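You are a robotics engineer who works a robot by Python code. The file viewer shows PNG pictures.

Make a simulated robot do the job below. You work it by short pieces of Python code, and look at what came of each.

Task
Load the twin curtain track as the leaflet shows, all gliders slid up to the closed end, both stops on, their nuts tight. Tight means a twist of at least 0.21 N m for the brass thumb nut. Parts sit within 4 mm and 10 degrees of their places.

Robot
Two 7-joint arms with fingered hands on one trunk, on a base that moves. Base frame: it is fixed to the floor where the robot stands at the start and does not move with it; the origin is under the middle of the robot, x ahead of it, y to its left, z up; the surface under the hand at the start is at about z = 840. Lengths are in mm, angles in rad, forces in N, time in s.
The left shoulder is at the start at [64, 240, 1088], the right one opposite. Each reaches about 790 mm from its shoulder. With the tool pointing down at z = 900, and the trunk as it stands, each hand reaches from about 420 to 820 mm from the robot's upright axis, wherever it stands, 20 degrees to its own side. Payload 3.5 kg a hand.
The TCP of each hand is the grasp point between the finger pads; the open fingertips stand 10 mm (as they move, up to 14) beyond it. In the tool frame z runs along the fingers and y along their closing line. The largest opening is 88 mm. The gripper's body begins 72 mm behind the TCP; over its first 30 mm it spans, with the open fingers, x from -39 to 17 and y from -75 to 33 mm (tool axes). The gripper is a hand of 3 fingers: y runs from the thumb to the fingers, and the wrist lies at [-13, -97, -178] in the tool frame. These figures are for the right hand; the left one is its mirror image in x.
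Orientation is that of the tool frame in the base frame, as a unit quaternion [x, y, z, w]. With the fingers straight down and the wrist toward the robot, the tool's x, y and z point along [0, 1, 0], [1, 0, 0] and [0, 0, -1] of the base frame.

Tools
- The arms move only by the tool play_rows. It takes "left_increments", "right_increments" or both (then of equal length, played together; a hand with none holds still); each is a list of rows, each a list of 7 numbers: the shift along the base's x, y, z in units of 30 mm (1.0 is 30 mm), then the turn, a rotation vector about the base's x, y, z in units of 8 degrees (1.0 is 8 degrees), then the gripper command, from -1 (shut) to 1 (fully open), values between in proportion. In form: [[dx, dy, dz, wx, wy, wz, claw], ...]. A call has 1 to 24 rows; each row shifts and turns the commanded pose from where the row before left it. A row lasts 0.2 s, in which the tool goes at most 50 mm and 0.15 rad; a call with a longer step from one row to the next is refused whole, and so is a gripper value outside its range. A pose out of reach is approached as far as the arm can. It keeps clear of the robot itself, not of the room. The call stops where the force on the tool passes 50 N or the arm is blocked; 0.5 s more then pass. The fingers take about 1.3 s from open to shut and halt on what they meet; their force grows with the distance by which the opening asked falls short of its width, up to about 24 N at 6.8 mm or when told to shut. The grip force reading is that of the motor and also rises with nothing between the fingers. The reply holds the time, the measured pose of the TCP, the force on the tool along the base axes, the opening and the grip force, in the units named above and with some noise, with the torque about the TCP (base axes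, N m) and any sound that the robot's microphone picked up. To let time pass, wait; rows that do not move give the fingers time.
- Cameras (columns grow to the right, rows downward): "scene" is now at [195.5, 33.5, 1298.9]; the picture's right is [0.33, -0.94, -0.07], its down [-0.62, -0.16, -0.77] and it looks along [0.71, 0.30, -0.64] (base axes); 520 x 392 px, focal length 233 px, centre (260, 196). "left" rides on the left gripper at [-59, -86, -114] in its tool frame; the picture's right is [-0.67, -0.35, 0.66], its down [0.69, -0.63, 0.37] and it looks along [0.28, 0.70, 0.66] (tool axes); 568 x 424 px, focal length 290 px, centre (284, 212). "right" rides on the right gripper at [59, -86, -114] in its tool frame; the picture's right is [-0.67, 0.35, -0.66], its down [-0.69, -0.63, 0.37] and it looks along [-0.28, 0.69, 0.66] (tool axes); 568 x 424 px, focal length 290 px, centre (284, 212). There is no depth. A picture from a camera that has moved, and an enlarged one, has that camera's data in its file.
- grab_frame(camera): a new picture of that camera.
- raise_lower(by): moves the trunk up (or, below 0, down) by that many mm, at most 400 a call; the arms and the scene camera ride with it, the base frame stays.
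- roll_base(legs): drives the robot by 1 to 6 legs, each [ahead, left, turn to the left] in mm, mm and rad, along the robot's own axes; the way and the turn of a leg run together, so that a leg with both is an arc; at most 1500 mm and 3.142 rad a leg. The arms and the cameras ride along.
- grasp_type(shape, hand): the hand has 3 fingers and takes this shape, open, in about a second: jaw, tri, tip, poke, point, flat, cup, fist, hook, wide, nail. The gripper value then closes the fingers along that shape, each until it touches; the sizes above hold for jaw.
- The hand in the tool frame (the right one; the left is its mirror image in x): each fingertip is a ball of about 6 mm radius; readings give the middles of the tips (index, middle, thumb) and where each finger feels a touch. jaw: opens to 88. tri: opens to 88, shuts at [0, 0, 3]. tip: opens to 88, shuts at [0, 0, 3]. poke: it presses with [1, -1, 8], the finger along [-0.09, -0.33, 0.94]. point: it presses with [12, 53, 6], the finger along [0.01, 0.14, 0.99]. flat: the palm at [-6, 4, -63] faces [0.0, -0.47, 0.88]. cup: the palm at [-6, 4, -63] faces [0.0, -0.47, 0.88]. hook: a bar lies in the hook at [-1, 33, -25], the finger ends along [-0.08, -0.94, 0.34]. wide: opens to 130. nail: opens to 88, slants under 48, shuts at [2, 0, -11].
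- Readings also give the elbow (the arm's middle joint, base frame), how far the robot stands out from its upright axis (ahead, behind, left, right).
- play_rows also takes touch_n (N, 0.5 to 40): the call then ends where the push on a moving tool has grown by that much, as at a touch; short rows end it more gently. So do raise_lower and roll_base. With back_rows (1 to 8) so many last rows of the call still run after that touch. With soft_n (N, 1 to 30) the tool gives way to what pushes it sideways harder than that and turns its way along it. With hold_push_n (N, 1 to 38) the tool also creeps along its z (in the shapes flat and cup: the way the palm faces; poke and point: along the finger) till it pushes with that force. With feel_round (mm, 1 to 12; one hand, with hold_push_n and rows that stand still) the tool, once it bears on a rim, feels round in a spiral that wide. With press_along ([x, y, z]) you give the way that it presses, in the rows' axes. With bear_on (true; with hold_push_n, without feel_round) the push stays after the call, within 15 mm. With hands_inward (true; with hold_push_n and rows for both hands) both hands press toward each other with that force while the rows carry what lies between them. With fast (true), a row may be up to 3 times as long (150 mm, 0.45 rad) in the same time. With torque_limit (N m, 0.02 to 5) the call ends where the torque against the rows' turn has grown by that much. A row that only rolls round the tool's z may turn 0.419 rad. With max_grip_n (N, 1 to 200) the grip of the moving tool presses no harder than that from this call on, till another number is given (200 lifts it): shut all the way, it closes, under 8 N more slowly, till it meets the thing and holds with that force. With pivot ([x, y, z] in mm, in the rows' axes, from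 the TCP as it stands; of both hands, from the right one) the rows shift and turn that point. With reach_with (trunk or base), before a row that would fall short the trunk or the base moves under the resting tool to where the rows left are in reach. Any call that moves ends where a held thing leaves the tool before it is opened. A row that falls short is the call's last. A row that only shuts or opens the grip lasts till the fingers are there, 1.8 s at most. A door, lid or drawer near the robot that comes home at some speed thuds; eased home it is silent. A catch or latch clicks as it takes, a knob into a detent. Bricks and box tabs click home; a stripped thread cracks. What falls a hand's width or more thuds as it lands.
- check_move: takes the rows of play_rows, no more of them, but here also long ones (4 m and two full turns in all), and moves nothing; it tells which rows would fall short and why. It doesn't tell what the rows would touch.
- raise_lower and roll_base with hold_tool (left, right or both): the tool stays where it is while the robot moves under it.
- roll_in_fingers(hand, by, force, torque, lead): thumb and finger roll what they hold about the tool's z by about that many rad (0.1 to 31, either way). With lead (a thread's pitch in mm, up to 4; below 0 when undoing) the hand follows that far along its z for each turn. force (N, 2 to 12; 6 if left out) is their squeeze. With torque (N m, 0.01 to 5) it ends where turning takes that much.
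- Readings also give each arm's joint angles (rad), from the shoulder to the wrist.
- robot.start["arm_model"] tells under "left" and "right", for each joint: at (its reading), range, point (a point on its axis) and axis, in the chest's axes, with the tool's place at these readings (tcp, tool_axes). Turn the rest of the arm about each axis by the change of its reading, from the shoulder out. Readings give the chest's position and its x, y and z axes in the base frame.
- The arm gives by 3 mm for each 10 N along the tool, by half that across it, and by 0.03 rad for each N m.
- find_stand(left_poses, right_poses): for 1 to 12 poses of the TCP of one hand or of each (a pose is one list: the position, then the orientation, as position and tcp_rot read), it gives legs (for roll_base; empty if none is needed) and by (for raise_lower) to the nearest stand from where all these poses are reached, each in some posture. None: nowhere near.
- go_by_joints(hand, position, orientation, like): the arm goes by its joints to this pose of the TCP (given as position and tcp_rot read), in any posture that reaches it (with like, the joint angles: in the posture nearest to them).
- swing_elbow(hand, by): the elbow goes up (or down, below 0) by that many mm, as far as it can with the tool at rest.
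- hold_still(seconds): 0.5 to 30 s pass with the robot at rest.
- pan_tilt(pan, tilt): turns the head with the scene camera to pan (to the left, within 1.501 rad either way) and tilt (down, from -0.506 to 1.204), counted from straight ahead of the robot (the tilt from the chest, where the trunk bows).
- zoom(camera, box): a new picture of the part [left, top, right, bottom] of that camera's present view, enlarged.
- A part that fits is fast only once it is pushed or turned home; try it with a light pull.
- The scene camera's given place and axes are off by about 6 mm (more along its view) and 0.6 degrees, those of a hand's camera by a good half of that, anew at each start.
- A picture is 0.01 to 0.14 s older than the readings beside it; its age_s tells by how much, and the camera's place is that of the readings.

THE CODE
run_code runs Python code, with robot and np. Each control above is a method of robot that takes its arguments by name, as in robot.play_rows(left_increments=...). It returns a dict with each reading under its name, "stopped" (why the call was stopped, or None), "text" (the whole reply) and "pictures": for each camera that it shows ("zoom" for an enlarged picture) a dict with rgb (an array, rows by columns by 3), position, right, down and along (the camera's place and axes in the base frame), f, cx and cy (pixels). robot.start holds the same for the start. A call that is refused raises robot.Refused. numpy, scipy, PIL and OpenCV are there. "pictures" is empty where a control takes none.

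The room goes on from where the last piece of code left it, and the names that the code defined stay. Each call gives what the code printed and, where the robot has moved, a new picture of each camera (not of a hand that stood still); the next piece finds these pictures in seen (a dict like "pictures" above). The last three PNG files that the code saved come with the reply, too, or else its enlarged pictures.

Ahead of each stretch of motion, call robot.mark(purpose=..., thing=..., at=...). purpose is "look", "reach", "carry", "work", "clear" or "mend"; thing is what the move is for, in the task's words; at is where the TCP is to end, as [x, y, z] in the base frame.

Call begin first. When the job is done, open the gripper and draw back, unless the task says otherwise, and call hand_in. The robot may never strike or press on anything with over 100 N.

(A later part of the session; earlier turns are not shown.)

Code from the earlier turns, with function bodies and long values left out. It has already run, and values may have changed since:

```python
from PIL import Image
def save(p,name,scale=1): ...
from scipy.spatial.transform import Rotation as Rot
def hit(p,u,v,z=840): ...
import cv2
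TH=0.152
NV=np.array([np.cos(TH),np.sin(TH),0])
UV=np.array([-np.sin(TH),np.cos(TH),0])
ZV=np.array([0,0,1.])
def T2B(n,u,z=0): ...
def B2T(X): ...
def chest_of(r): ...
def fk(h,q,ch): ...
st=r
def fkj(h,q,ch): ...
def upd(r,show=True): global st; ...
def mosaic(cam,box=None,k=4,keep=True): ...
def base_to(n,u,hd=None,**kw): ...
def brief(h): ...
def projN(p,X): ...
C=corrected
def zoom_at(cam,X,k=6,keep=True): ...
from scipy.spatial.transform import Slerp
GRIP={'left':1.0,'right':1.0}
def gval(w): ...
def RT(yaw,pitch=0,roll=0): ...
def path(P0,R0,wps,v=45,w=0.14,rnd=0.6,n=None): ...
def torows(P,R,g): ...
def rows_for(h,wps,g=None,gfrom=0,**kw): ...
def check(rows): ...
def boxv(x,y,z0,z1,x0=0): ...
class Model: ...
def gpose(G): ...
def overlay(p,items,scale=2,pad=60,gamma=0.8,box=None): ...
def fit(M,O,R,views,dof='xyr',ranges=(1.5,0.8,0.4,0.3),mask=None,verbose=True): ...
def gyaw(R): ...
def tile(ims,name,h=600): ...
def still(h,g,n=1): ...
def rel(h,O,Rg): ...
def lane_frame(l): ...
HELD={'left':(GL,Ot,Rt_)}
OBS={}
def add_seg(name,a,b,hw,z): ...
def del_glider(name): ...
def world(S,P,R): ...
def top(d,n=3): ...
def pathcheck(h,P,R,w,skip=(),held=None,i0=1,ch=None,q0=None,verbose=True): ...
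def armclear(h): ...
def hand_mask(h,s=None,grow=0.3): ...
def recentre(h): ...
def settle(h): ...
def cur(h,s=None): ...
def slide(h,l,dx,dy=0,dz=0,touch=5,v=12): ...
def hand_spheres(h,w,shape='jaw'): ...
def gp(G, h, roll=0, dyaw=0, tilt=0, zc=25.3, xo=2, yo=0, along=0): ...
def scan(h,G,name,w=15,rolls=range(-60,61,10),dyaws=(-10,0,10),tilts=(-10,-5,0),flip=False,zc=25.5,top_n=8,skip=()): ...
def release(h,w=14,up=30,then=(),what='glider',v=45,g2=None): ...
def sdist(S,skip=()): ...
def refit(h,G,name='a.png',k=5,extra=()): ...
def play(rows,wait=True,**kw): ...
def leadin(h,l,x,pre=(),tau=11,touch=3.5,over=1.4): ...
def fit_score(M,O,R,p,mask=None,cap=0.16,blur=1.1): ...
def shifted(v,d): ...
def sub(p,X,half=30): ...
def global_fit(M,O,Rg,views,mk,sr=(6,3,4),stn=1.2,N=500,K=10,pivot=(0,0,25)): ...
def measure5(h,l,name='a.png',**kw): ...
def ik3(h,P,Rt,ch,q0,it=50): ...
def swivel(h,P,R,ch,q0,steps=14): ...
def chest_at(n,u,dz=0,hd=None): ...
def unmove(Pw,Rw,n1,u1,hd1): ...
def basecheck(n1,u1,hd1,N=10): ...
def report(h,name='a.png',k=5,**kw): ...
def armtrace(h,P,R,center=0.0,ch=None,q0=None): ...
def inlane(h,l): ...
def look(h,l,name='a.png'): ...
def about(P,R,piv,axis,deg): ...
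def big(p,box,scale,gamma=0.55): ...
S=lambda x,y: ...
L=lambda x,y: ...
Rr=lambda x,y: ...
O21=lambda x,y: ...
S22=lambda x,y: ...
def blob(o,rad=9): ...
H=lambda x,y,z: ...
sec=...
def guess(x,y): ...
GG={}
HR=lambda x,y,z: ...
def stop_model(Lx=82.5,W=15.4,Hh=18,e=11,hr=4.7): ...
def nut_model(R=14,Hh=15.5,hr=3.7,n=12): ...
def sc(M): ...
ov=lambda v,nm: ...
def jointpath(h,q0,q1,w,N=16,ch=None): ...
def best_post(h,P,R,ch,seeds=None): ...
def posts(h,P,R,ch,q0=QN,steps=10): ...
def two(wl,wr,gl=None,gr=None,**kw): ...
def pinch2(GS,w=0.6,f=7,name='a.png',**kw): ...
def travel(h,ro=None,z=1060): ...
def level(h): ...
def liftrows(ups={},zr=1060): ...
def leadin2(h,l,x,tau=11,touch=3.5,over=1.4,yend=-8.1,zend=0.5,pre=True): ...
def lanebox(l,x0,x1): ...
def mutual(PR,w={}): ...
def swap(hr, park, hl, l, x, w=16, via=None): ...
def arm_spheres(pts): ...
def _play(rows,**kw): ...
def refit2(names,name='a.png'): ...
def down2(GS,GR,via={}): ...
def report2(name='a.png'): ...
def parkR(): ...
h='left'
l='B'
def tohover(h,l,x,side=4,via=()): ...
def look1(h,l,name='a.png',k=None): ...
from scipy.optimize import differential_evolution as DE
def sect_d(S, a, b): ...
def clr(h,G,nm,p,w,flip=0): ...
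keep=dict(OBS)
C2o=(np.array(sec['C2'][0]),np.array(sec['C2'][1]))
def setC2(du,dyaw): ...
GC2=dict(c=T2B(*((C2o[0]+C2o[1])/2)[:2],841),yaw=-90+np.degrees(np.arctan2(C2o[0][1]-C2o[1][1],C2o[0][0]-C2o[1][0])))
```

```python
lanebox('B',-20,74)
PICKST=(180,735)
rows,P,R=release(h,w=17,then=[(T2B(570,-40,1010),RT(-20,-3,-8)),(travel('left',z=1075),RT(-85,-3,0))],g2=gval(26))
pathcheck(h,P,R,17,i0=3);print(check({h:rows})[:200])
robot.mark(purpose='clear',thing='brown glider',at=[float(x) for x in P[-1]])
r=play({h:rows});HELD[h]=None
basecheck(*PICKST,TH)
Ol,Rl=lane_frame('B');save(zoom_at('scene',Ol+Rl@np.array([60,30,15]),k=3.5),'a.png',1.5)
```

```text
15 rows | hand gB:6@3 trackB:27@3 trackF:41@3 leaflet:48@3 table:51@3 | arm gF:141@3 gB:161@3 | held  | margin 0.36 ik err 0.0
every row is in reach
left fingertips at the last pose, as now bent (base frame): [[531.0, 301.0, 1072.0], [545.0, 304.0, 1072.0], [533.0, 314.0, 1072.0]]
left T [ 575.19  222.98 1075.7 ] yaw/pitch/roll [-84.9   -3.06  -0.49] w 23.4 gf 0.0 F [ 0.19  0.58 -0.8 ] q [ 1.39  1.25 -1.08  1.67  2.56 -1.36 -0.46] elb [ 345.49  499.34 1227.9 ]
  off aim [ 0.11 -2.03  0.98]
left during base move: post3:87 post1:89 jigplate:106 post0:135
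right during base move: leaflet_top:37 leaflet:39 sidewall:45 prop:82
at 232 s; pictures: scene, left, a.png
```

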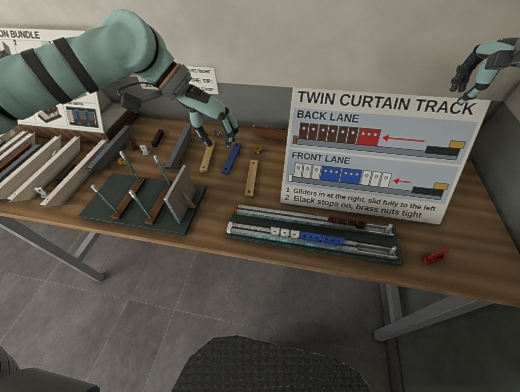

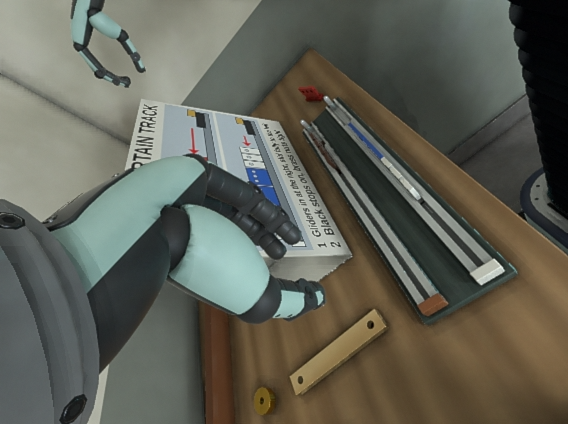

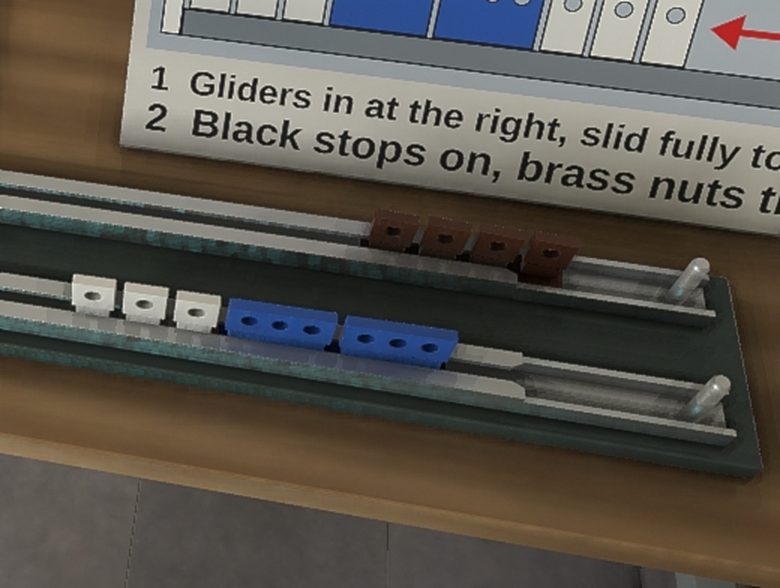

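```python
robot.mark(purpose='reach',thing='brown glider and white glider',at=[float(x) for x in GG['B7']['c']+25*ZV])
r=base_to(*PICKST);settle('left');settle('right')
GR={'left':gp(GC2,'left',0,0,-2,zc=30),'right':gp(GG['B7'],'right',14,0,-4)}
wl=[(GR['left'][0]+T2B(0,10,100),GR['left'][1]),(GR['left'][0]+T2B(0,0,30),GR['left'][1],25)]
wr=[(GR['right'][0]+T2B(0,-20,110),GR['right'][1]),(GR['right'][0]+T2B(-1,-2,32),GR['right'][1],25)]
rows,PR=two(wl,wr,gval(30),gval(16))
for hh in rows:pathcheck(hh,*PR[hh],30 if hh=='left' else 17);armtrace(hh,*[x[::2] for x in PR[hh]],0.1)
mutual(PR);print(check(rows)[:300])
```

```text
base [180.08 744.32] 0.149 out [658.0, 257.0, 527.0, 515.0]
10 rows | hand C2:16@10 C3:42@10 SB:44@10 W4:47@10 table:52@10 | arm G4:153@10 C3:154@10 | held  | margin 0.33 ik err 0.0
1 [ 648.  903. 1044.] [ 1.32  1.22 -1.08  1.77  2.44 -1.27 -0.44] 0.0 leaflet2:216 wall:269 elb [ 441. 1201. 1208.]
2 [ 622.  873. 1000.] [ 1.25  1.17 -1.1   1.88  2.27 -1.15 -0.4 ] 0.0 leaflet2:215 leftsects:247 elb [ 447. 1196. 1186.]
3 [606. 853. 961.] [ 1.19  1.11 -1.14  1.92  2.13 -1.07 -0.38] 0.0 leaflet2:208 G4:210 elb [ 452. 1189. 1163.]
4 [606. 848. 928.] [ 1.13  1.06 -1.16  1.89  2.06 -1.03 -0.41] 0.0 G4:178 leftsects:179 elb [ 453. 1183. 1143.]
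5 [606. 845. 904.] [ 1.09  1.02 -1.17  1.86  2.   -1.   -0.43] 0.0 G4:153 C3:154 elb [ 454. 1178. 1127.]
10 rows | hand B7:19@10 W6:36@10 GL:40@10 B7_foot:44@10 table:50@10 | arm post0:-1@10 post1:19@10 | held  | margin 0.85 ik err 0.0
1 [ 787.  519. 1104.] [ 1.11  0.94 -0.51  1.67  1.43 -1.6   1.06] 0.0 jigplate:119 post0:131 elb [ 467.  314. 1135.]
2 [ 778.  570. 1041.] [ 1.03  0.83 -0.54  1.65  1.41 -1.48  0.96] 0.0 jigplate:80 post0:91 elb [ 469.  333. 1098.]
3 [770. 618. 980.] [ 0.97  0.71 -0.57  1.56  1.41 -1.36  0.8 ] 0.0 jigplate:46 post0:46 elb [ 470.  359. 1063.]
4 [768. 631. 935.] [ 0.91  0.65 -0.6   1.52  1.3  -1.27  0.76] 0.0 post0:17 jigplate:27 elb [ 463.  371. 1039.]
5 [768. 639. 902.] [ 0.87  0.6  -0.62  1.47  1.24 -1.2   0.71] 0.0 post0:-3 post1:18 elb [ 458.  381. 1024.]
between hands [361, 347, 319, 289, 260, 234, 216, 203, 195, 186, 182]
every row is in reach
left fingertips at the last pose, as now bent (base frame): [[471.0, 910.0, 899.0], [484.0, 913.0, 900.0], [470.0, 950.0, 899.0]]
right fingertips at the last pose, as now bent (base frame): [[673.0, 763.0, 899.0], [680.0, 751.0, 897.0], [648.0, 742.0, 897.0]]
at 237 s; pictures: scene, right, left
```

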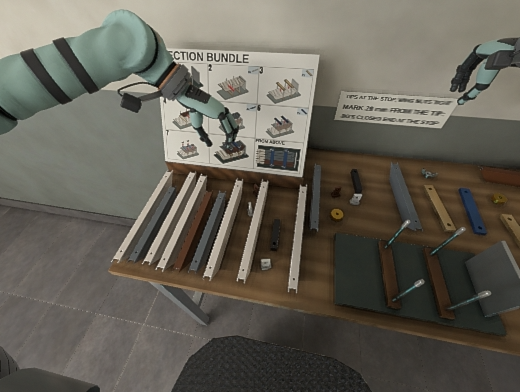

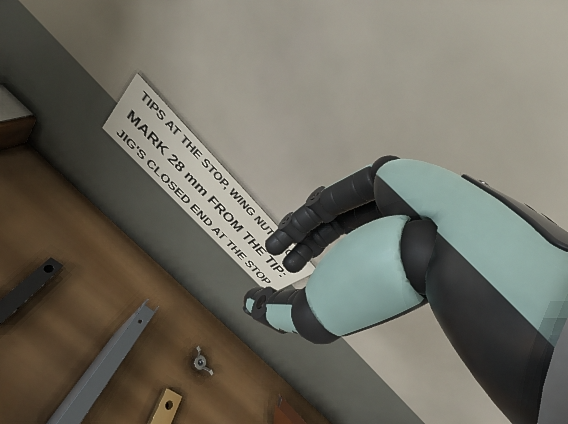

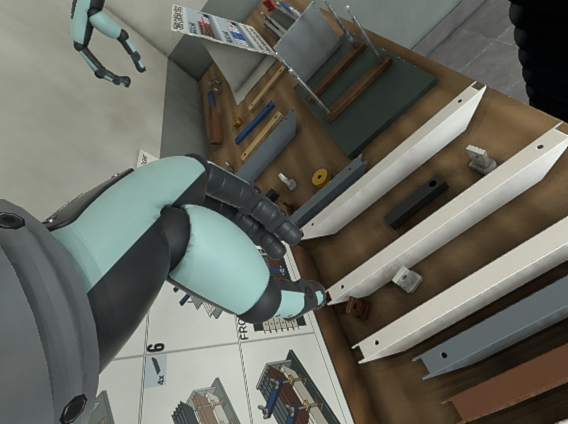

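```python
def withelbow(h,dz):
    P0,R0=cur(h);q0=np.array(st[h+'_joint angles']);ch=chest_of(st);z0=st[h+'_elbow'][2];q=q0.copy()
    for i in range(200):
        _,_,pts,J=fkj(h,q,ch)
        if (pts[3][2]-z0-dz)*np.sign(dz)>=0:break
        n_=np.linalg.svd(J)[2][-1];up=fk(h,q+1e-3*n_,ch)[2][3][2]-pts[3][2]
        q,e,_=ik3(h,P0,R0,ch,q+0.03*n_*np.sign(up*dz),10)
    return q
hh='right';Pf,Rf=rows_for(hh,wr+[GR[hh]])[1:]
for dz in(80,120,160):
    q=withelbow(hh,dz);print(dz,q.round(2));armtrace(hh,Pf[::4],Rf[::4],0.1,q0=q);pathcheck(hh,Pf,Rf,16,q0=q)
```

```text
80 [ 1.47  1.24 -1.02  1.66  1.53 -1.32  1.13]
1 [ 776.  578. 1032.] [ 1.29  1.05 -1.04  1.65  1.49 -1.08  0.99] 0.0 post1:160 jigplate:163 elb [ 470.  309. 1179.]
2 [768. 635. 920.] [ 1.15  0.85 -1.1   1.51  1.37 -0.88  0.85] 0.0 post1:67 post3:74 elb [ 483.  345. 1113.]
10 rows | hand B7:4@10 B7_foot:12@10 table:18@10 W6:26@10 GL:31@10 | arm post1:28@10 post3:31@10 | held  | margin 0.83 ik err 0.0
120 [ 1.7   1.3  -1.35  1.66  1.56 -1.13  1.13]
1 [ 776.  578. 1032.] [ 1.5   1.12 -1.36  1.66  1.53 -0.87  1.01] 0.0 post1:179 post3:182 elb [ 470.  311. 1227.]
2 [768. 635. 920.] [ 1.33  0.9  -1.39  1.52  1.4  -0.68  0.91] 0.0 post3:81 post1:89 elb [ 494.  345. 1160.]
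10 rows | hand B7:4@10 B7_foot:12@10 table:18@10 W6:26@10 GL:31@10 | arm post3:39@10 post1:47@10 | held  | margin 0.83 ik err 0.0
160 [ 1.95  1.3  -1.71  1.67  1.59 -0.95  1.13]
1 [ 776.  578. 1032.] [ 1.72  1.12 -1.68  1.66  1.56 -0.67  1.01] 0.0 post3:182 post1:190 elb [ 471.  322. 1270.]
2 [768. 635. 920.] [ 1.52  0.91 -1.68  1.52  1.41 -0.48  0.97] 0.0 post3:84 post1:105 elb [ 504.  357. 1202.]
10 rows | hand B7:4@10 B7_foot:12@10 table:18@10 W6:26@10 GL:31@10 | arm post3:43@10 post1:60@10 | held  | margin 0.82 ik err 0.0
at 237 s; pictures: none, as the robot has not moved
```

```python
r=upd(robot.swing_elbow(hand='right',by=120));settle('right');settle('left');brief('right')
rows,PR=two(wl,wr,gval(30),gval(16))
for hh in rows:pathcheck(hh,*PR[hh],30 if hh=='left' else 17)
txt=check(rows);print(txt[:100])
q=np.array(st['right_joint angles'])
if 'every row' in txt and st['right_elbow'][2]>1250:
    r=play(rows)
    GS=refit2({'right':'B7'},'a.png');armclear('left')
    # the section as the left camera sees it
    CM=Model([boxv(110,8.1,0,40)]);CM.L=220
    z=zoom_at('left',GC2['c']+30*ZV,k=2);O,R=fit(CM,*gpose(GC2),[z],dof=[1,5],mask=hand_mask('left'));print('C2 moved',B2T(O-GC2['c']),gyaw(R))
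    tile([np.array(Image.open('a.png')),overlay(z,[(CM,O,R)],box=[0,0,568,424])],'a.png',600)
```

```text
right T [ 792.73  480.54 1150.31] yaw/pitch/roll [  4.63 -11.93  -0.03] w 19.3 gf 0.0 F [-0.95 -0.26 -0.2 ] q [ 1.7   1.31 -1.33  1.68  1.56 -1.15  1.14] elb [ 430.24  283.22 1279.  ]
10 rows | hand C2:16@10 C3:42@10 SB:44@10 W4:47@10 table:52@10 | arm G4:153@10 C3:154@10 | held  | margin 0.33 ik err 0.0
10 rows | hand B7:19@10 W6:36@10 GL:40@10 B7_foot:44@10 table:50@10 | arm post3:64@10 post1:70@10 | held  | margin 0.82 ik err 0.0
every row is in reach
left fingertips at the last pose, as now bent (base frame): [[469.0, 909.0, 90
left T [606.33 847.57 902.6 ] yaw/pitch/roll [-89.77  -2.08   0.18] w 27.8 gf 0.1 F [ 0.84 -0.43  0.2 ] q [ 1.13  1.05 -1.23  1.88  2.01 -0.94 -0.45] elb [ 451.88 1179.98 1140.4 ]
right T [768.56 640.61 900.6 ] yaw/pitch/roll [22.69 -3.78 13.97] w 15.9 gf 0.1 F [ 1.14 -0.48 -0.6 ] q [ 1.29  0.87 -1.37  1.5   1.34 -0.67  0.93] elb [ 493.69  352.01 1150.5 ]
  off aim [-0.75  2.73 -0.9 ]
  off aim [-0.26  1.27  0.64]
refit [67, 67, 67, 3, -3] [767.05 639.78 841.  ] 21.5 moved [-1.92  0.12  0.  ]
arm post3:66 post1:75 post0:109 | hand B7:19 W6:38 GL:39 B7_foot:45
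arm G4:154 C3:155 leftsects:155 | hand C2:16 C3:40 SB:45 W4:47
fit n 416 inliers 200 med 0.31
C2 moved [0.24 1.54 0.  ] -89.50504445719383
at 240 s; pictures: scene, right, left, a.png
```

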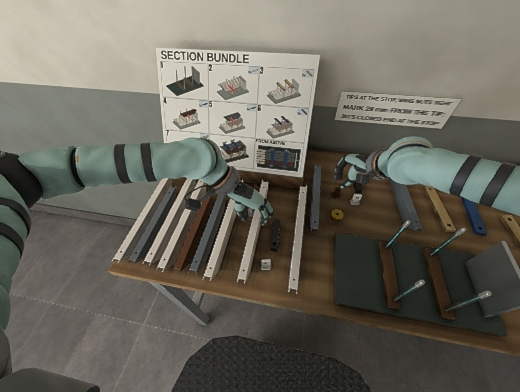

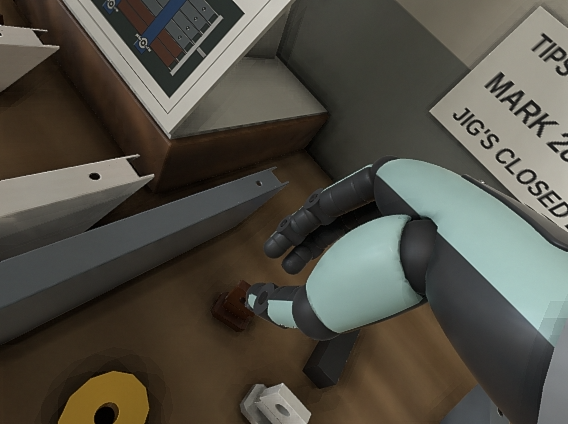

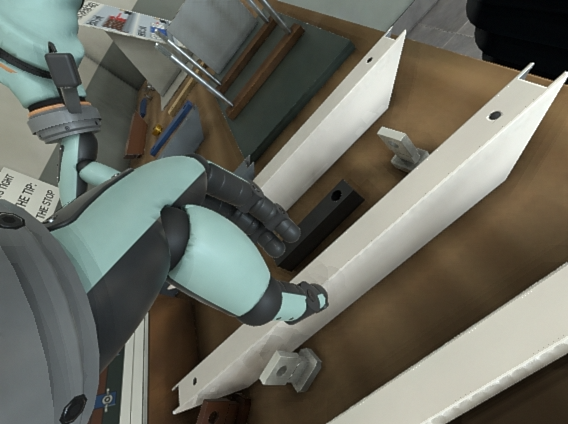

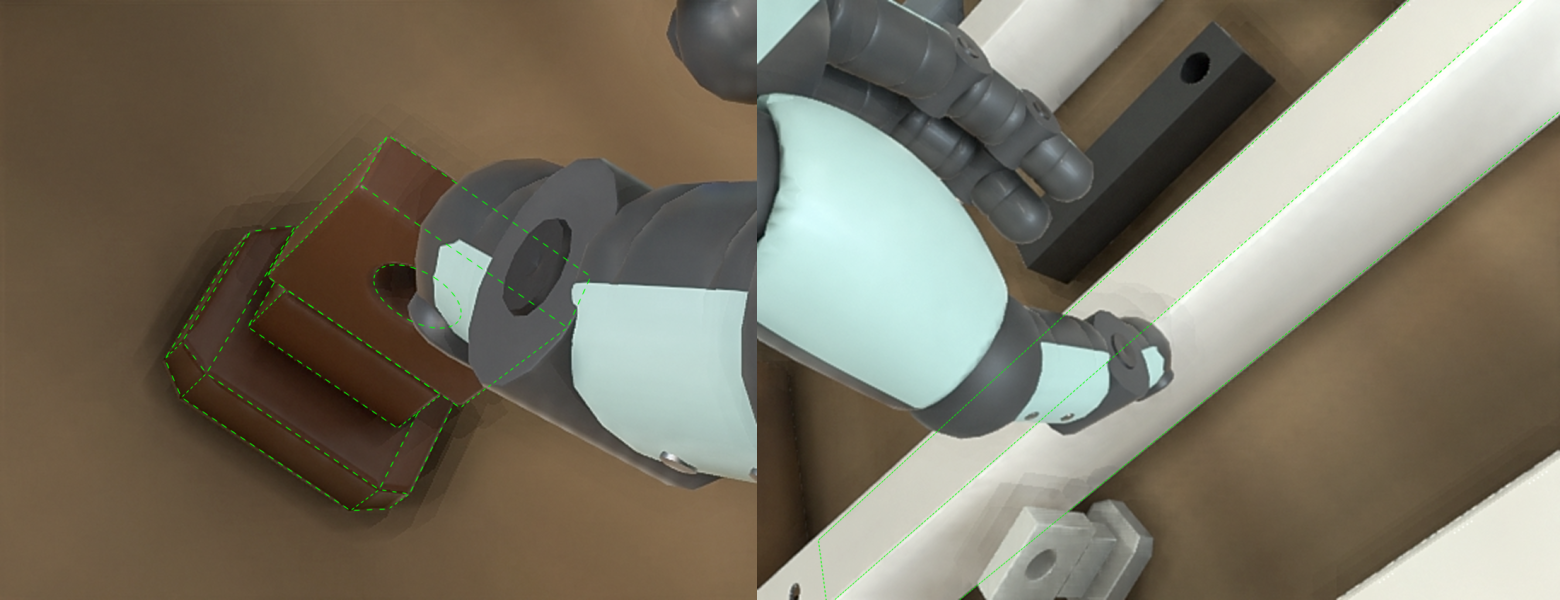

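```python
GC2b=dict(c=O,yaw=gyaw(R),M=CM)
GR={'left':gp(GC2b,'left',0,0,-2,zc=30),'right':gp(GS['right'],'right',14,0,-4,zc=25.8)}
rows=down2({'left':GC2b,'right':GS['right']},GR)
r=play(rows,touch_n=3)
if not r['stopped'] and all(np.linalg.norm(cur(hh)[0]-GR[hh][0])<2.8 for hh in GR):
    pre=rel('right',*gpose(GS['right']));preL=rel('left',*gpose(GC2b))
    r=play({'left':still('left',gval(11.5)),'right':still('right',gval(0.6))},max_grip_n=7)
    print(st['left_fingertips'],st.get('left_touch'))
    def settle_held(hh,G,pre,name='a.png'):
        Ot,Rt_=pre;y=Rt_[:,1]*np.sign(Rt_[1,1]);dR=Rot.align_vectors([[0,1,0]],[y])[0].as_matrix();piv=Ot+Rt_@np.array([0,0,25.])
        HELD[hh]=(G['M'],piv+dR@(Ot-piv),dR@Rt_);recentre(hh);M,a,b=HELD[hh];HELD[hh]=(M,a+np.array([0,-0.7,0]),b)
        report(hh,name=name,k=5 if M.L<30 else 3.2)
    settle_held('right',GS['right'],pre)
```

```text
5 rows | hand C2:5@5 SB:22@5 table:23@5 C3:29@5 W4:41@5 | arm G4:123@5 C3:125@5 | held  | margin 0.66 ik err 0.0
tips at grasp [[6.6, 21.5, 29.9], [-7.5, 20.9, 30.4], [1.7, -21.2, 28.8]]
5 rows | hand B7:5@3 B7_foot:13@5 table:19@5 W6:27@5 GL:32@5 | arm post3:37@5 post1:47@5 | held  | margin 1.03 ik err 0.0
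tips at grasp [[-7.4, 14.9, 27.2], [6.6, 15.2, 24.6], [-1.8, -13.0, 25.8]]
every row is in reach
left fingertips at the last pose, as now bent (base frame): [[471.0, 906.0, 871.0], [484.0, 910.0,
left T [607.64 846.25 873.1 ] yaw/pitch/roll [-89.65  -2.08   0.18] w 27.8 gf 0.1 F [0.03 0.2  0.6 ] q [ 1.08  1.   -1.24  1.82  1.97 -0.92 -0.5 ] elb [ 452.91 1176.18 1119.1 ]
right T [768.59 640.81 869.5 ] yaw/pitch/roll [21.71 -4.13 13.88] w 15.9 gf 0.1 F [ 0.54  0.22 -0.4 ] q [ 1.23  0.83 -1.37  1.46  1.25 -0.63  0.95] elb [ 491.58  356.07 1125.9 ]
  off aim [ 0.45 -1.87 -0.04]
  off aim [ 0.86  1.05 -1.57]
left T [607.5  846.68 873.  ] yaw/pitch/roll [-89.53  -2.18  -0.06] w 16.4 gf 7.2 F [1.11 0.64 0.2 ] q [ 1.08  1.   -1.24  1.83  1.97 -0.92 -0.49] elb [ 458.29 1176.27 1121.3 ]
right T [768.82 640.98 869.9 ] yaw/pitch/roll [21.73 -3.97 13.92] w 0.0 gf 7.0 F [-0.18  0.84  1.6 ] q [ 1.23  0.83 -1.37  1.46  1.25 -0.63  0.95] elb [ 491.58  356.07 1125.9 ]
  off aim [-0.1   0.52 -0.22]
  off aim [0.25 0.03 0.35]
[[-5.5, 12.1, 3.5], [9.8, 13.2, 3.5], [-0.5, -14.7, 2.1]] [[-5.0, 7.8, 2.9], [8.8, 7.7, 3.0], [0.3, -9.9, 2.1]]
scores [52, 51, 51, 30, 26, 24, 17]
tips in part frame [[-6.0, 7.2, 26.1], [10.0, 9.2, 23.2], [0.3, -5.1, 24.6]] normal in tool [0.02 1.   0.06]
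at 244 s; pictures: scene, right, left, a.png
```

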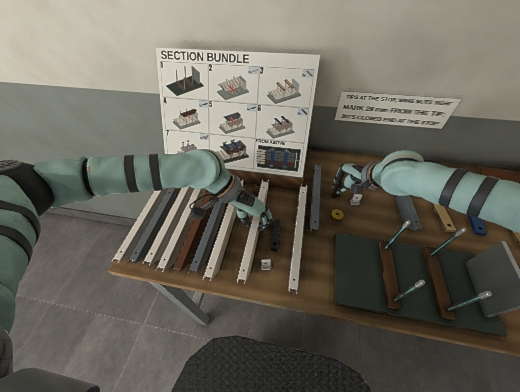

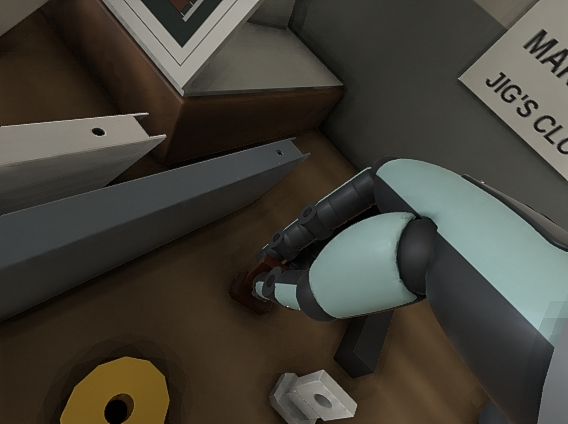

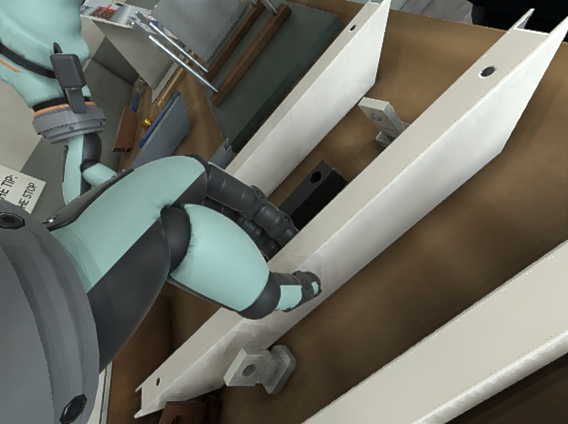

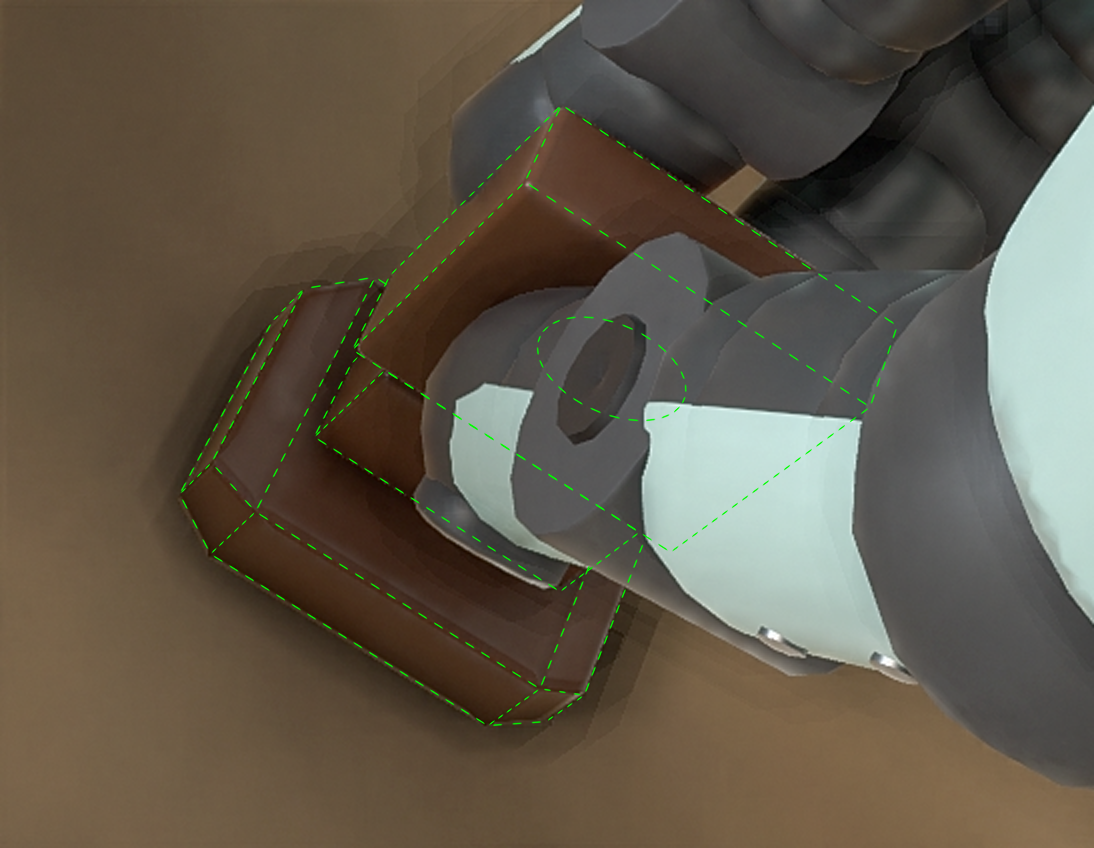

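```python
del_glider('B7')
P0,R0=cur('left');c=GC2b['c'];P1,R1=about(P0,R0,c,ZV,-5);P1=P1-15*UV
wl=[(P0+2.5*ZV,R0,2.5),(P1+2.5*ZV,R1,3),(P1,R1,2.5)]
Pr,Rr0=cur('right')
wr=[(Pr+T2B(0,-2,48),Rr0,22),(Pr+T2B(-20,-25,150),Slerp([0,1],Rot.from_matrix([Rr0,level('right')]))(0.5).as_matrix()),(travel('right'),level('right'))]
rows,PR=two(wl,wr,rnd=0.3)
pathcheck('left',*PR['left'],16,skip=('C2',));pathcheck('right',*PR['right'],1,held=HELD['right'],i0=2);txt=check(rows);print(txt[:80])
if 'every row' in txt:
    robot.mark(purpose='work',thing='cream section, aside for room at the gliders',at=[float(x) for x in P1])
    r=play(rows)
    MS26=mosaic('scene',box=[200,165,330,300],k=6,keep=False);save(MS26,'a.png')
```

```text
9 rows | hand SB:14@9 table:22@9 C3:35@1 W4:41@1 W4_foot:45@1 | arm C3:123@9 G4:123@1 | held  | margin 0.7 ik err 0.0
9 rows | hand W6:36@2 GL:36@2 table:37@2 W6_foot:49@2 SA:54@2 | arm post3:53@2 post1:62@2 | held table:19@2 W6_foot:32@2 W6:33@3 | margin 0.3 ik err 0.0
every row is in reach
left fingertips at the last pose, as now bent (base frame)
STOPPED: stopped in row 9 (left hand): the held thing left the tool; the commanded pose is now the measured one
left T [608.2  838.68 876.3 ] yaw/pitch/roll [-93.78  -2.06  -0.09] w 14.4 gf 7.0 F [-2.56  9.7   1.4 ] q [ 1.1   0.97 -1.23  1.79  2.03 -0.98 -0.55] elb [ 465.24 1168.12 1119.6 ]
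right T [ 712.69  592.92 1037.1 ] yaw/pitch/roll [ 5.38 -3.96 14.  ] w 0.0 gf 7.0 F [-0.81  0.02 -0.1 ] q [ 1.47  1.23 -1.31  2.    1.35 -1.08  1.59] elb [ 448.05  287.17 1233.2 ]
!! stopped in row 9 (left hand): the held thing left the tool; the commanded pose is now the measured one
at 246 s; pictures: scene, right, left, a.png
```

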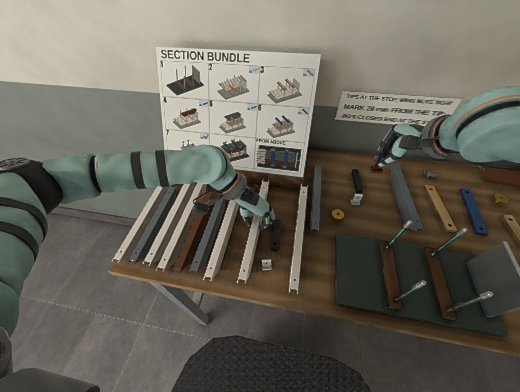

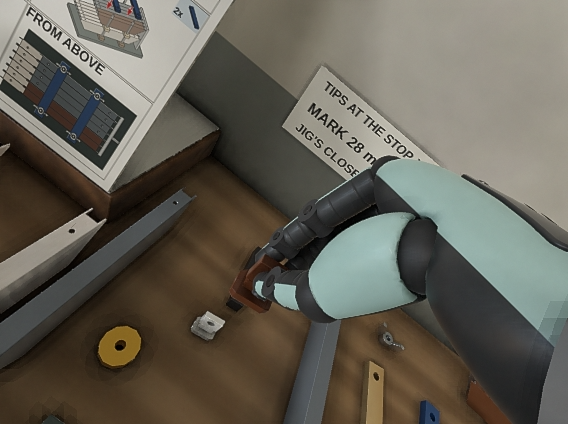

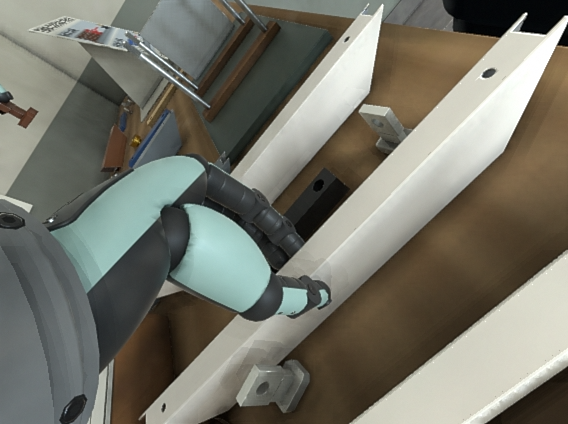

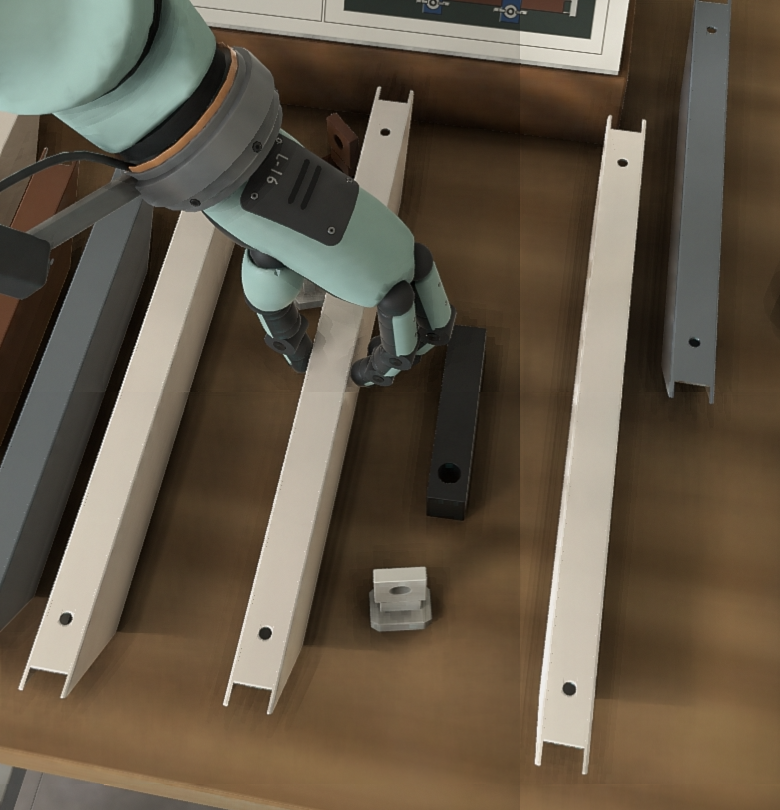

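```python
pc=C(MS26);print('C2 holes now',B2T(hit(pc,385,132,881)),B2T(hit(pc,265,633,881)),'before',C2o)
h='left';Pc,Rc=cur(h)
back=torows(np.array([Pc,P0+1.5*ZV]),Rot.from_matrix([Rc,R0]),GRIP[h])+still(h,gval(28))
P,R=path(P0+1.5*ZV,R0,[(P0+36*ZV,R0,18)],rnd=0)
rows=back+torows(P,R,gval(28))
robot.mark(purpose='mend',thing='cream section, let go',at=[float(x) for x in P[-1]])
r=play({h:rows});print(check({h:still(h,gval(28))})[:30])
save(zoom_at('left',GG['W4']['c']+20*ZV+20*NV,k=2.2),'a.png',1.5)
```

```text
C2 holes now [730.06 846.95 881.  ] [486.14 845.32 881.  ] before (array([730.18, 846.27, 881.  ]), array([486.42, 844.63, 881.  ]))
left T [605.65 842.51 910.3 ] yaw/pitch/roll [-89.3   -2.33   0.38] w 27.9 gf 0.0 F [-0.4  -0.65  0.6 ] q [ 1.14  1.05 -1.22  1.89  2.   -0.95 -0.42] elb [ 456.07 1181.57 1140.8 ]
  off aim [-2.52 -3.63  0.37]
every row is in reach
left fin
at 248 s; pictures: scene, left, a.png
```

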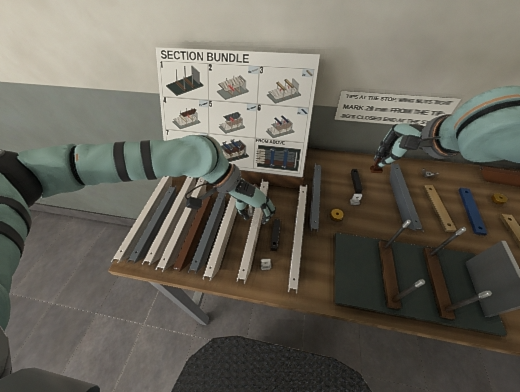

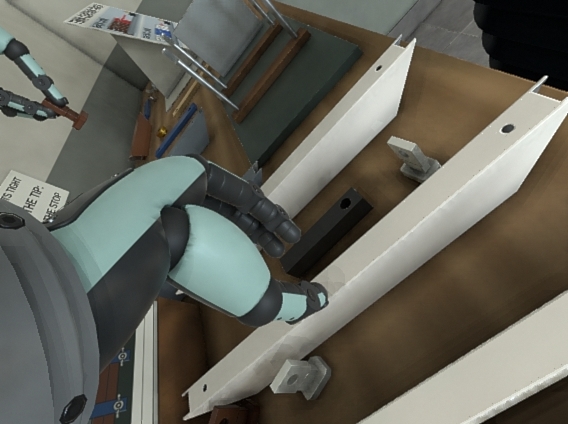

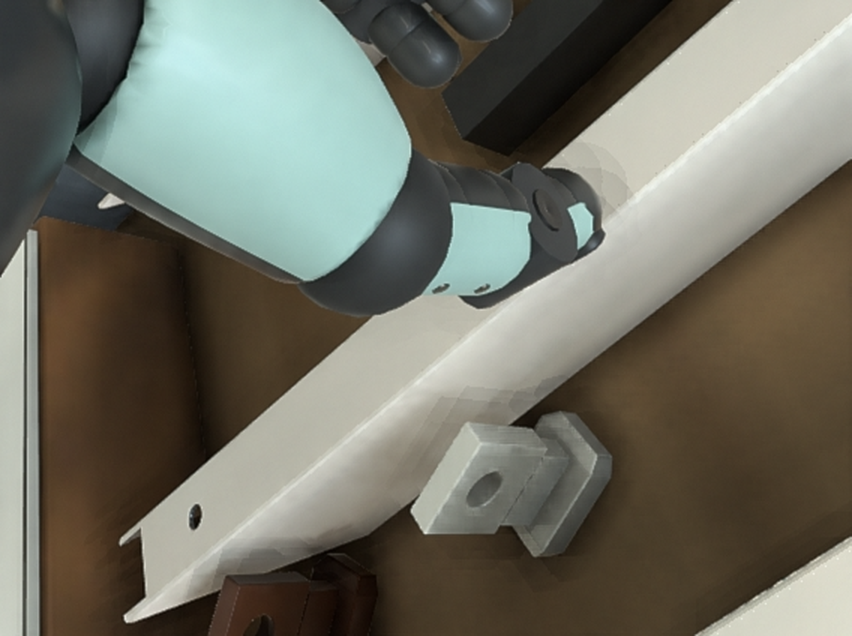

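```python
def sph_overlay(p,S,scale=3,box=None):
    pc=C(p);im=big(p,[0,0,p['rgb'].shape[1],p['rgb'].shape[0]],scale,0.6).copy()
    uv,zz=projN(pc,S[:,:3]);m=np.zeros(im.shape[:2],np.uint8)
    for (u,v),z,r_ in zip(uv,zz,S[:,3]):cv2.circle(m,(int(u*scale),int(v*scale)),int(r_*pc['f']/z*scale),255,-1)
    cs,_=cv2.findContours(m,cv2.RETR_LIST,cv2.CHAIN_APPROX_NONE);cv2.drawContours(im,cs,-1,(255,0,0),1)
    return im if box is None else im[box[1]*scale:box[3]*scale,box[0]*scale:box[2]*scale]
P,R=cur('left');S=hand_spheres('left',st['left_width']);S=S[S[:,2]>-62]
zs=zoom_at('scene',P+15*ZV,k=6);zr=zoom_at('right',P+15*ZV,k=4.5)
Pr,Rr0=cur('right');S2=hand_spheres('right',0);S2=S2[S2[:,2]>-62];zl=zoom_at('left',Pr+15*ZV,k=4.5)
tile([sph_overlay(zs,world(S,P,R),3,[130,70,390,320]),sph_overlay(zl,world(S2,Pr,Rr0),2)],'a.png',750)
print(st['left_fingertips'])
```

```text
[[-4.8, 19.5, 4.1], [8.6, 20.3, 3.1], [0.1, -21.1, 1.5]]
at 248 s; pictures: a.png
```

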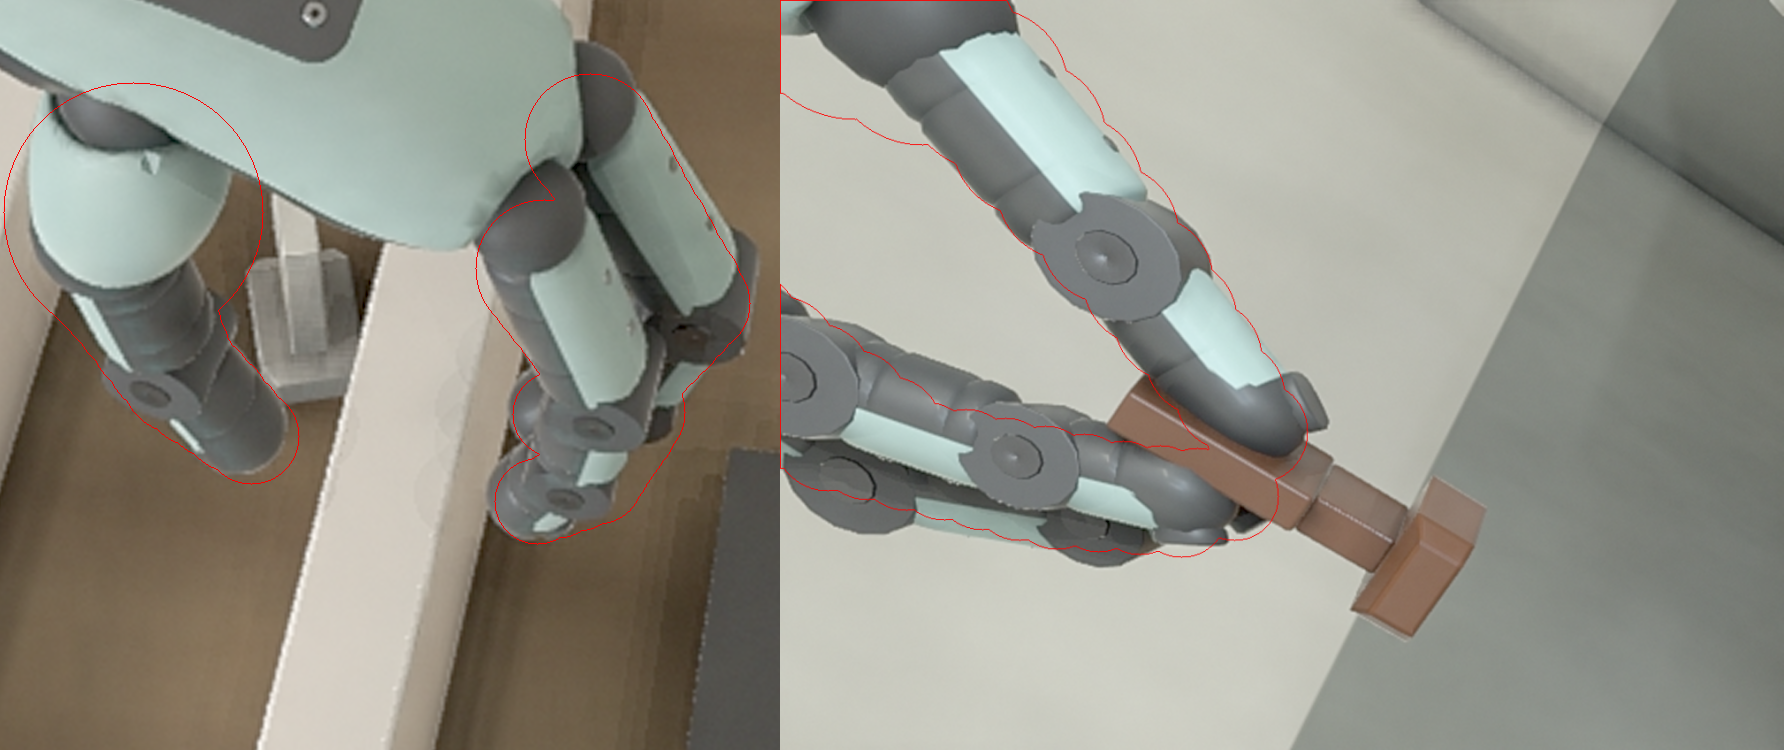

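```python
def boxd(S,G,half=(10,2.5,9.9),cz=25.3):
    O,R=gpose(G);q=np.abs((S[:,:3]-O-cz*ZV)@R)-np.array(half)
    return np.linalg.norm(np.maximum(q,0),axis=1)+np.minimum(q.max(1),0)-S[:,3]
def tight(h,G,p,detail=False):
    ro,dy,ti,zc,al,yo,w,ex,ey=p
    P,R=gp(G,h,ro,dy,ti,zc=zc,yo=yo,along=al);S0=hand_spheres(h,w);S0=S0[S0[:,2]>-45];O,Rg=gpose(G)
    dirn=ZV+ex*Rg[:,0]+ey*Rg[:,1];m={};tab={'f':9,'t':9};isth=S0[:,1]<0
    for t in(0,4,8,12,17):
        S=world(S0,P+t*dirn,R);d=sdist(S,('C2','B5','W4','B5_foot','W4_foot'));d['C2']=sect_d(S,*sec['C2'])
        for k,v in d.items():m[k]=min(m.get(k,99),v)
        b=boxd(S,G)+1.3;tab['f']=min(tab['f'],b[~isth].min()+(1.2 if t==0 else 0));tab['t']=min(tab['t'],b[isth].min())
    # where the closed tips will sit on the tab
    sx=1 if h=='left' else -1;tips=(np.array([[-5*sx,0,3],[9*sx,0,3],[0,0,2.5]])@R.T+P-O)@Rg
    bad=max(0,np.abs(tips[:,0]).max()-8)+max(0,tips[:,2].max()-31.5)+max(0,19-tips[:,2].min())
    if detail:return {k:round(v,1) for k,v in sorted(m.items(),key=lambda a:a[1])[:4]},{k:round(v,1) for k,v in tab.items()},tips.round(1).tolist()
    return -(min(min(m.values()),tab['f'],tab['t'])-bad-0.04*max(0,abs(dy)-10)-0.05*max(0,abs(ti)-8))
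keep=dict(OBS)
for k in list(OBS):
    if k not in('C3','shelf','leaflet2','G4','table'):del OBS[k]
BEST={}
try:
    for nm in('W4','B5'):
        for lim in(16,26):
            rs=DE(lambda p:tight('left',GG[nm],p),[(-55,10),(0,lim),(-22,0),(23,29),(-3,3),(-4,4),(6,16),(-1,1),(-.6,.6)],maxiter=40,popsize=8,seed=2,polish=False)
            BEST[nm,lim]=rs.x;print(nm,lim,rs.x.round(1),*tight('left',GG[nm],rs.x,True))
finally:OBS.update(keep)
```

```text
W4 16 [-38.4   9.8 -12.6  27.9   2.9   3.3   7.9  -1.    0.3] {'C3': 1.5, 'C2': 1.5, 'table': 19.5, 'G4': 29.6} {'f': np.float64(1.5), 't': np.float64(2.0)} [[3.1, -2.4, 31.6], [-8.0, -2.4, 23.1], [-1.2, -2.6, 28.9]]
W4 26 [-39.4  10.7 -12.1  27.5   2.8   3.    7.1  -0.6   0.2] {'C3': 1.6, 'C2': 1.6, 'table': 19.0, 'G4': 29.8} {'f': np.float64(1.3), 't': np.float64(1.6)} [[3.1, -2.0, 31.4], [-7.9, -2.2, 22.7], [-1.1, -2.2, 28.7]]
B5 16 [-34.4  12.1 -18.9  27.9   2.7   3.9   8.9  -0.4   0.3] {'C2': 1.2, 'leaflet2': 1.3, 'shelf': 1.8, 'C3': 3.4} {'f': np.float64(1.2), 't': np.float64(1.8)} [[3.9, -2.9, 30.6], [-8.0, -2.8, 23.1], [-0.6, -3.1, 28.3]]
B5 26 [-36.7  14.1 -20.6  28.5   2.8   3.3   8.5  -0.4   0.2] {'leaflet2': 1.4, 'C2': 1.4, 'shelf': 1.9, 'C3': 2.6} {'f': np.float64(1.4), 't': np.float64(1.8)} [[3.6, -2.3, 31.5], [-8.0, -2.2, 23.7], [-0.8, -2.5, 29.1]]
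at 248 s; pictures: none, as the robot has not moved
```

```python
def tightpose(h,G,p):
    ro,dy,ti,zc,al,yo,w,ex,ey=p;P,R=gp(G,h,ro,dy,ti,zc=zc,yo=yo,along=al);O,Rg=gpose(G)
    return P,R,ZV+ex*Rg[:,0]+ey*Rg[:,1]
pW=np.array([-39,10,-12,27.3,2.2,3.0,8,-0.6,0.25]);print(tight('left',GG['W4'],pW,True))
Pg,Rg,dn=tightpose('left',GG['W4'],pW)
wl=[(Pg+45*dn,Rg,30),(Pg+22*dn,Rg,14)]
wr=[(travel('right'),level('right'),20)]
rows,PR=two(wl,wr,gl=gval(8.5),rnd=0.4)
pathcheck('left',*PR['left'],14);armtrace('left',*[x[::2] for x in PR['left']],0.1);pathcheck('right',*PR['right'],1);mutual(PR);print(check(rows)[:100])
print(check({'left':rows_for('left',wl+[(Pg,Rg)])[0]})[:100])
```

```text
({'C2': 0.9, 'C3': 1.5, 'table': 18.9, 'G4': 29.9}, {'f': np.float64(1.8), 't': np.float64(1.6)}, [[3.7, -2.1, 31.2], [-7.3, -2.2, 22.5], [-0.5, -2.2, 28.5]])
9 rows | hand C2:6@9 W4:7@9 C3:16@9 B5:25@9 W4_foot:34@9 | arm leaflet2:49@7 prop2:60@9 | held  | margin 0.27 ik err 0.0
1 [627. 849. 912.] [ 1.11  1.01 -1.16  1.7   2.25 -1.02 -0.5 ] 0.0 G4:148 leftsects:148 elb [ 458. 1175. 1127.]
2 [657. 860. 914.] [ 1.06  0.93 -1.08  1.44  2.51 -1.17 -0.49] 0.0 leaflet2:101 prop2:118 elb [ 462. 1161. 1106.]
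3 [687. 870. 916.] [ 1.02  0.81 -0.95  1.16  2.67 -1.37 -0.39] 0.0 leaflet2:58 prop2:77 elb [ 469. 1138. 1082.]
4 [683. 873. 899.] [ 0.94  0.76 -0.85  1.12  2.63 -1.42 -0.35] 0.0 leaflet2:50 prop2:61 elb [ 461. 1133. 1059.]
9 rows | hand post3:82@9 post1:143@9 W6:153@1 post2:169@9 N2:173@1 | arm post3:176@1 post1:187@1 | held  | margin 0.3 ik err 0.0
between hands [235, 237, 245, 255, 265, 275, 289, 301, 311, 316]
every row is in reach
left fingertips at the last pose, as now bent (base frame): [[547.0, 949.0, 89
every row is in reach
left fingertips at the last pose, as now bent (base frame): [[533.0, 947.0, 87
at 248 s; pictures: scene
```

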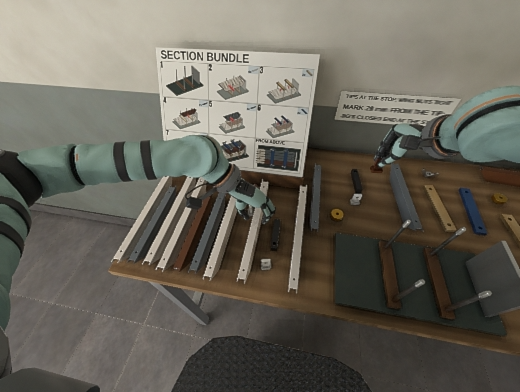

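```python
wl=[(Pg+22*dn+T2B(-6,0,18),Rg,30),(Pg+22*dn,Rg,12)]
rows,PR=two(wl,wr,gl=gval(8.5),rnd=0.4);pathcheck('left',*PR['left'],14)
robot.mark(purpose='reach',thing='white glider',at=[float(x) for x in Pg])
r=play(rows);h='left';armclear(h);print(st['left_fingertips'])
G=refit(h,GG['W4'],'a.png',k=4);zA=zoom_at(h,G['c']+25*ZV,k=2.6)
zs=zoom_at('scene',G['c']+30*ZV,k=6);P,R=cur(h);S=hand_spheres(h,st['left_width']);S=S[S[:,2]>-40]
tile([np.array(Image.open('a.png')),overlay(zA,[(CM,*gpose(GC2))],box=[0,0,568,424]),sph_overlay(zs,world(S,P,R),4,[170,100,350,280])],'a.png',600)
```

```text
9 rows | hand C2:6@9 W4:7@9 C3:16@9 B5:25@9 W4_foot:34@9 | arm leaflet2:50@9 prop2:60@9 | held  | margin 0.29 ik err 0.0
left T [681.46 873.08 892.1 ] yaw/pitch/roll [-60.28 -12.2  -39.05] w 6.9 gf 0.0 F [-0.24  0.44  0.6 ] q [ 0.94  0.78 -0.88  1.13  2.65 -1.4  -0.38] elb [ 460.73 1136.04 1060.  ]
right T [ 660.78  553.83 1060.3 ] yaw/pitch/roll [-1.06 -2.9  13.98] w 0.0 gf 6.7 F [-0.41 -0.04 -1.2 ] q [ 1.5   1.43 -1.29  2.23  1.42 -1.19  1.77] elb [ 401.16  257.12 1258.3 ]
  off aim [ 2.28 -0.28 -0.81]
  off aim [ 1.47 -0.54  1.08]
arm leaflet2:51 prop2:61 shelf:75 | hand W4:6 C2:7 C3:18 B5:24
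[[-5.0, 9.9, 3.0], [9.2, 10.1, 3.0], [0.5, -10.3, 3.3]]
refit [109, 109, 108, 108, 9] [665.03 871.15 841.  ] -70.3 moved [0.8  0.78 0.  ]
at 250 s; pictures: scene, right, left, a.png
```

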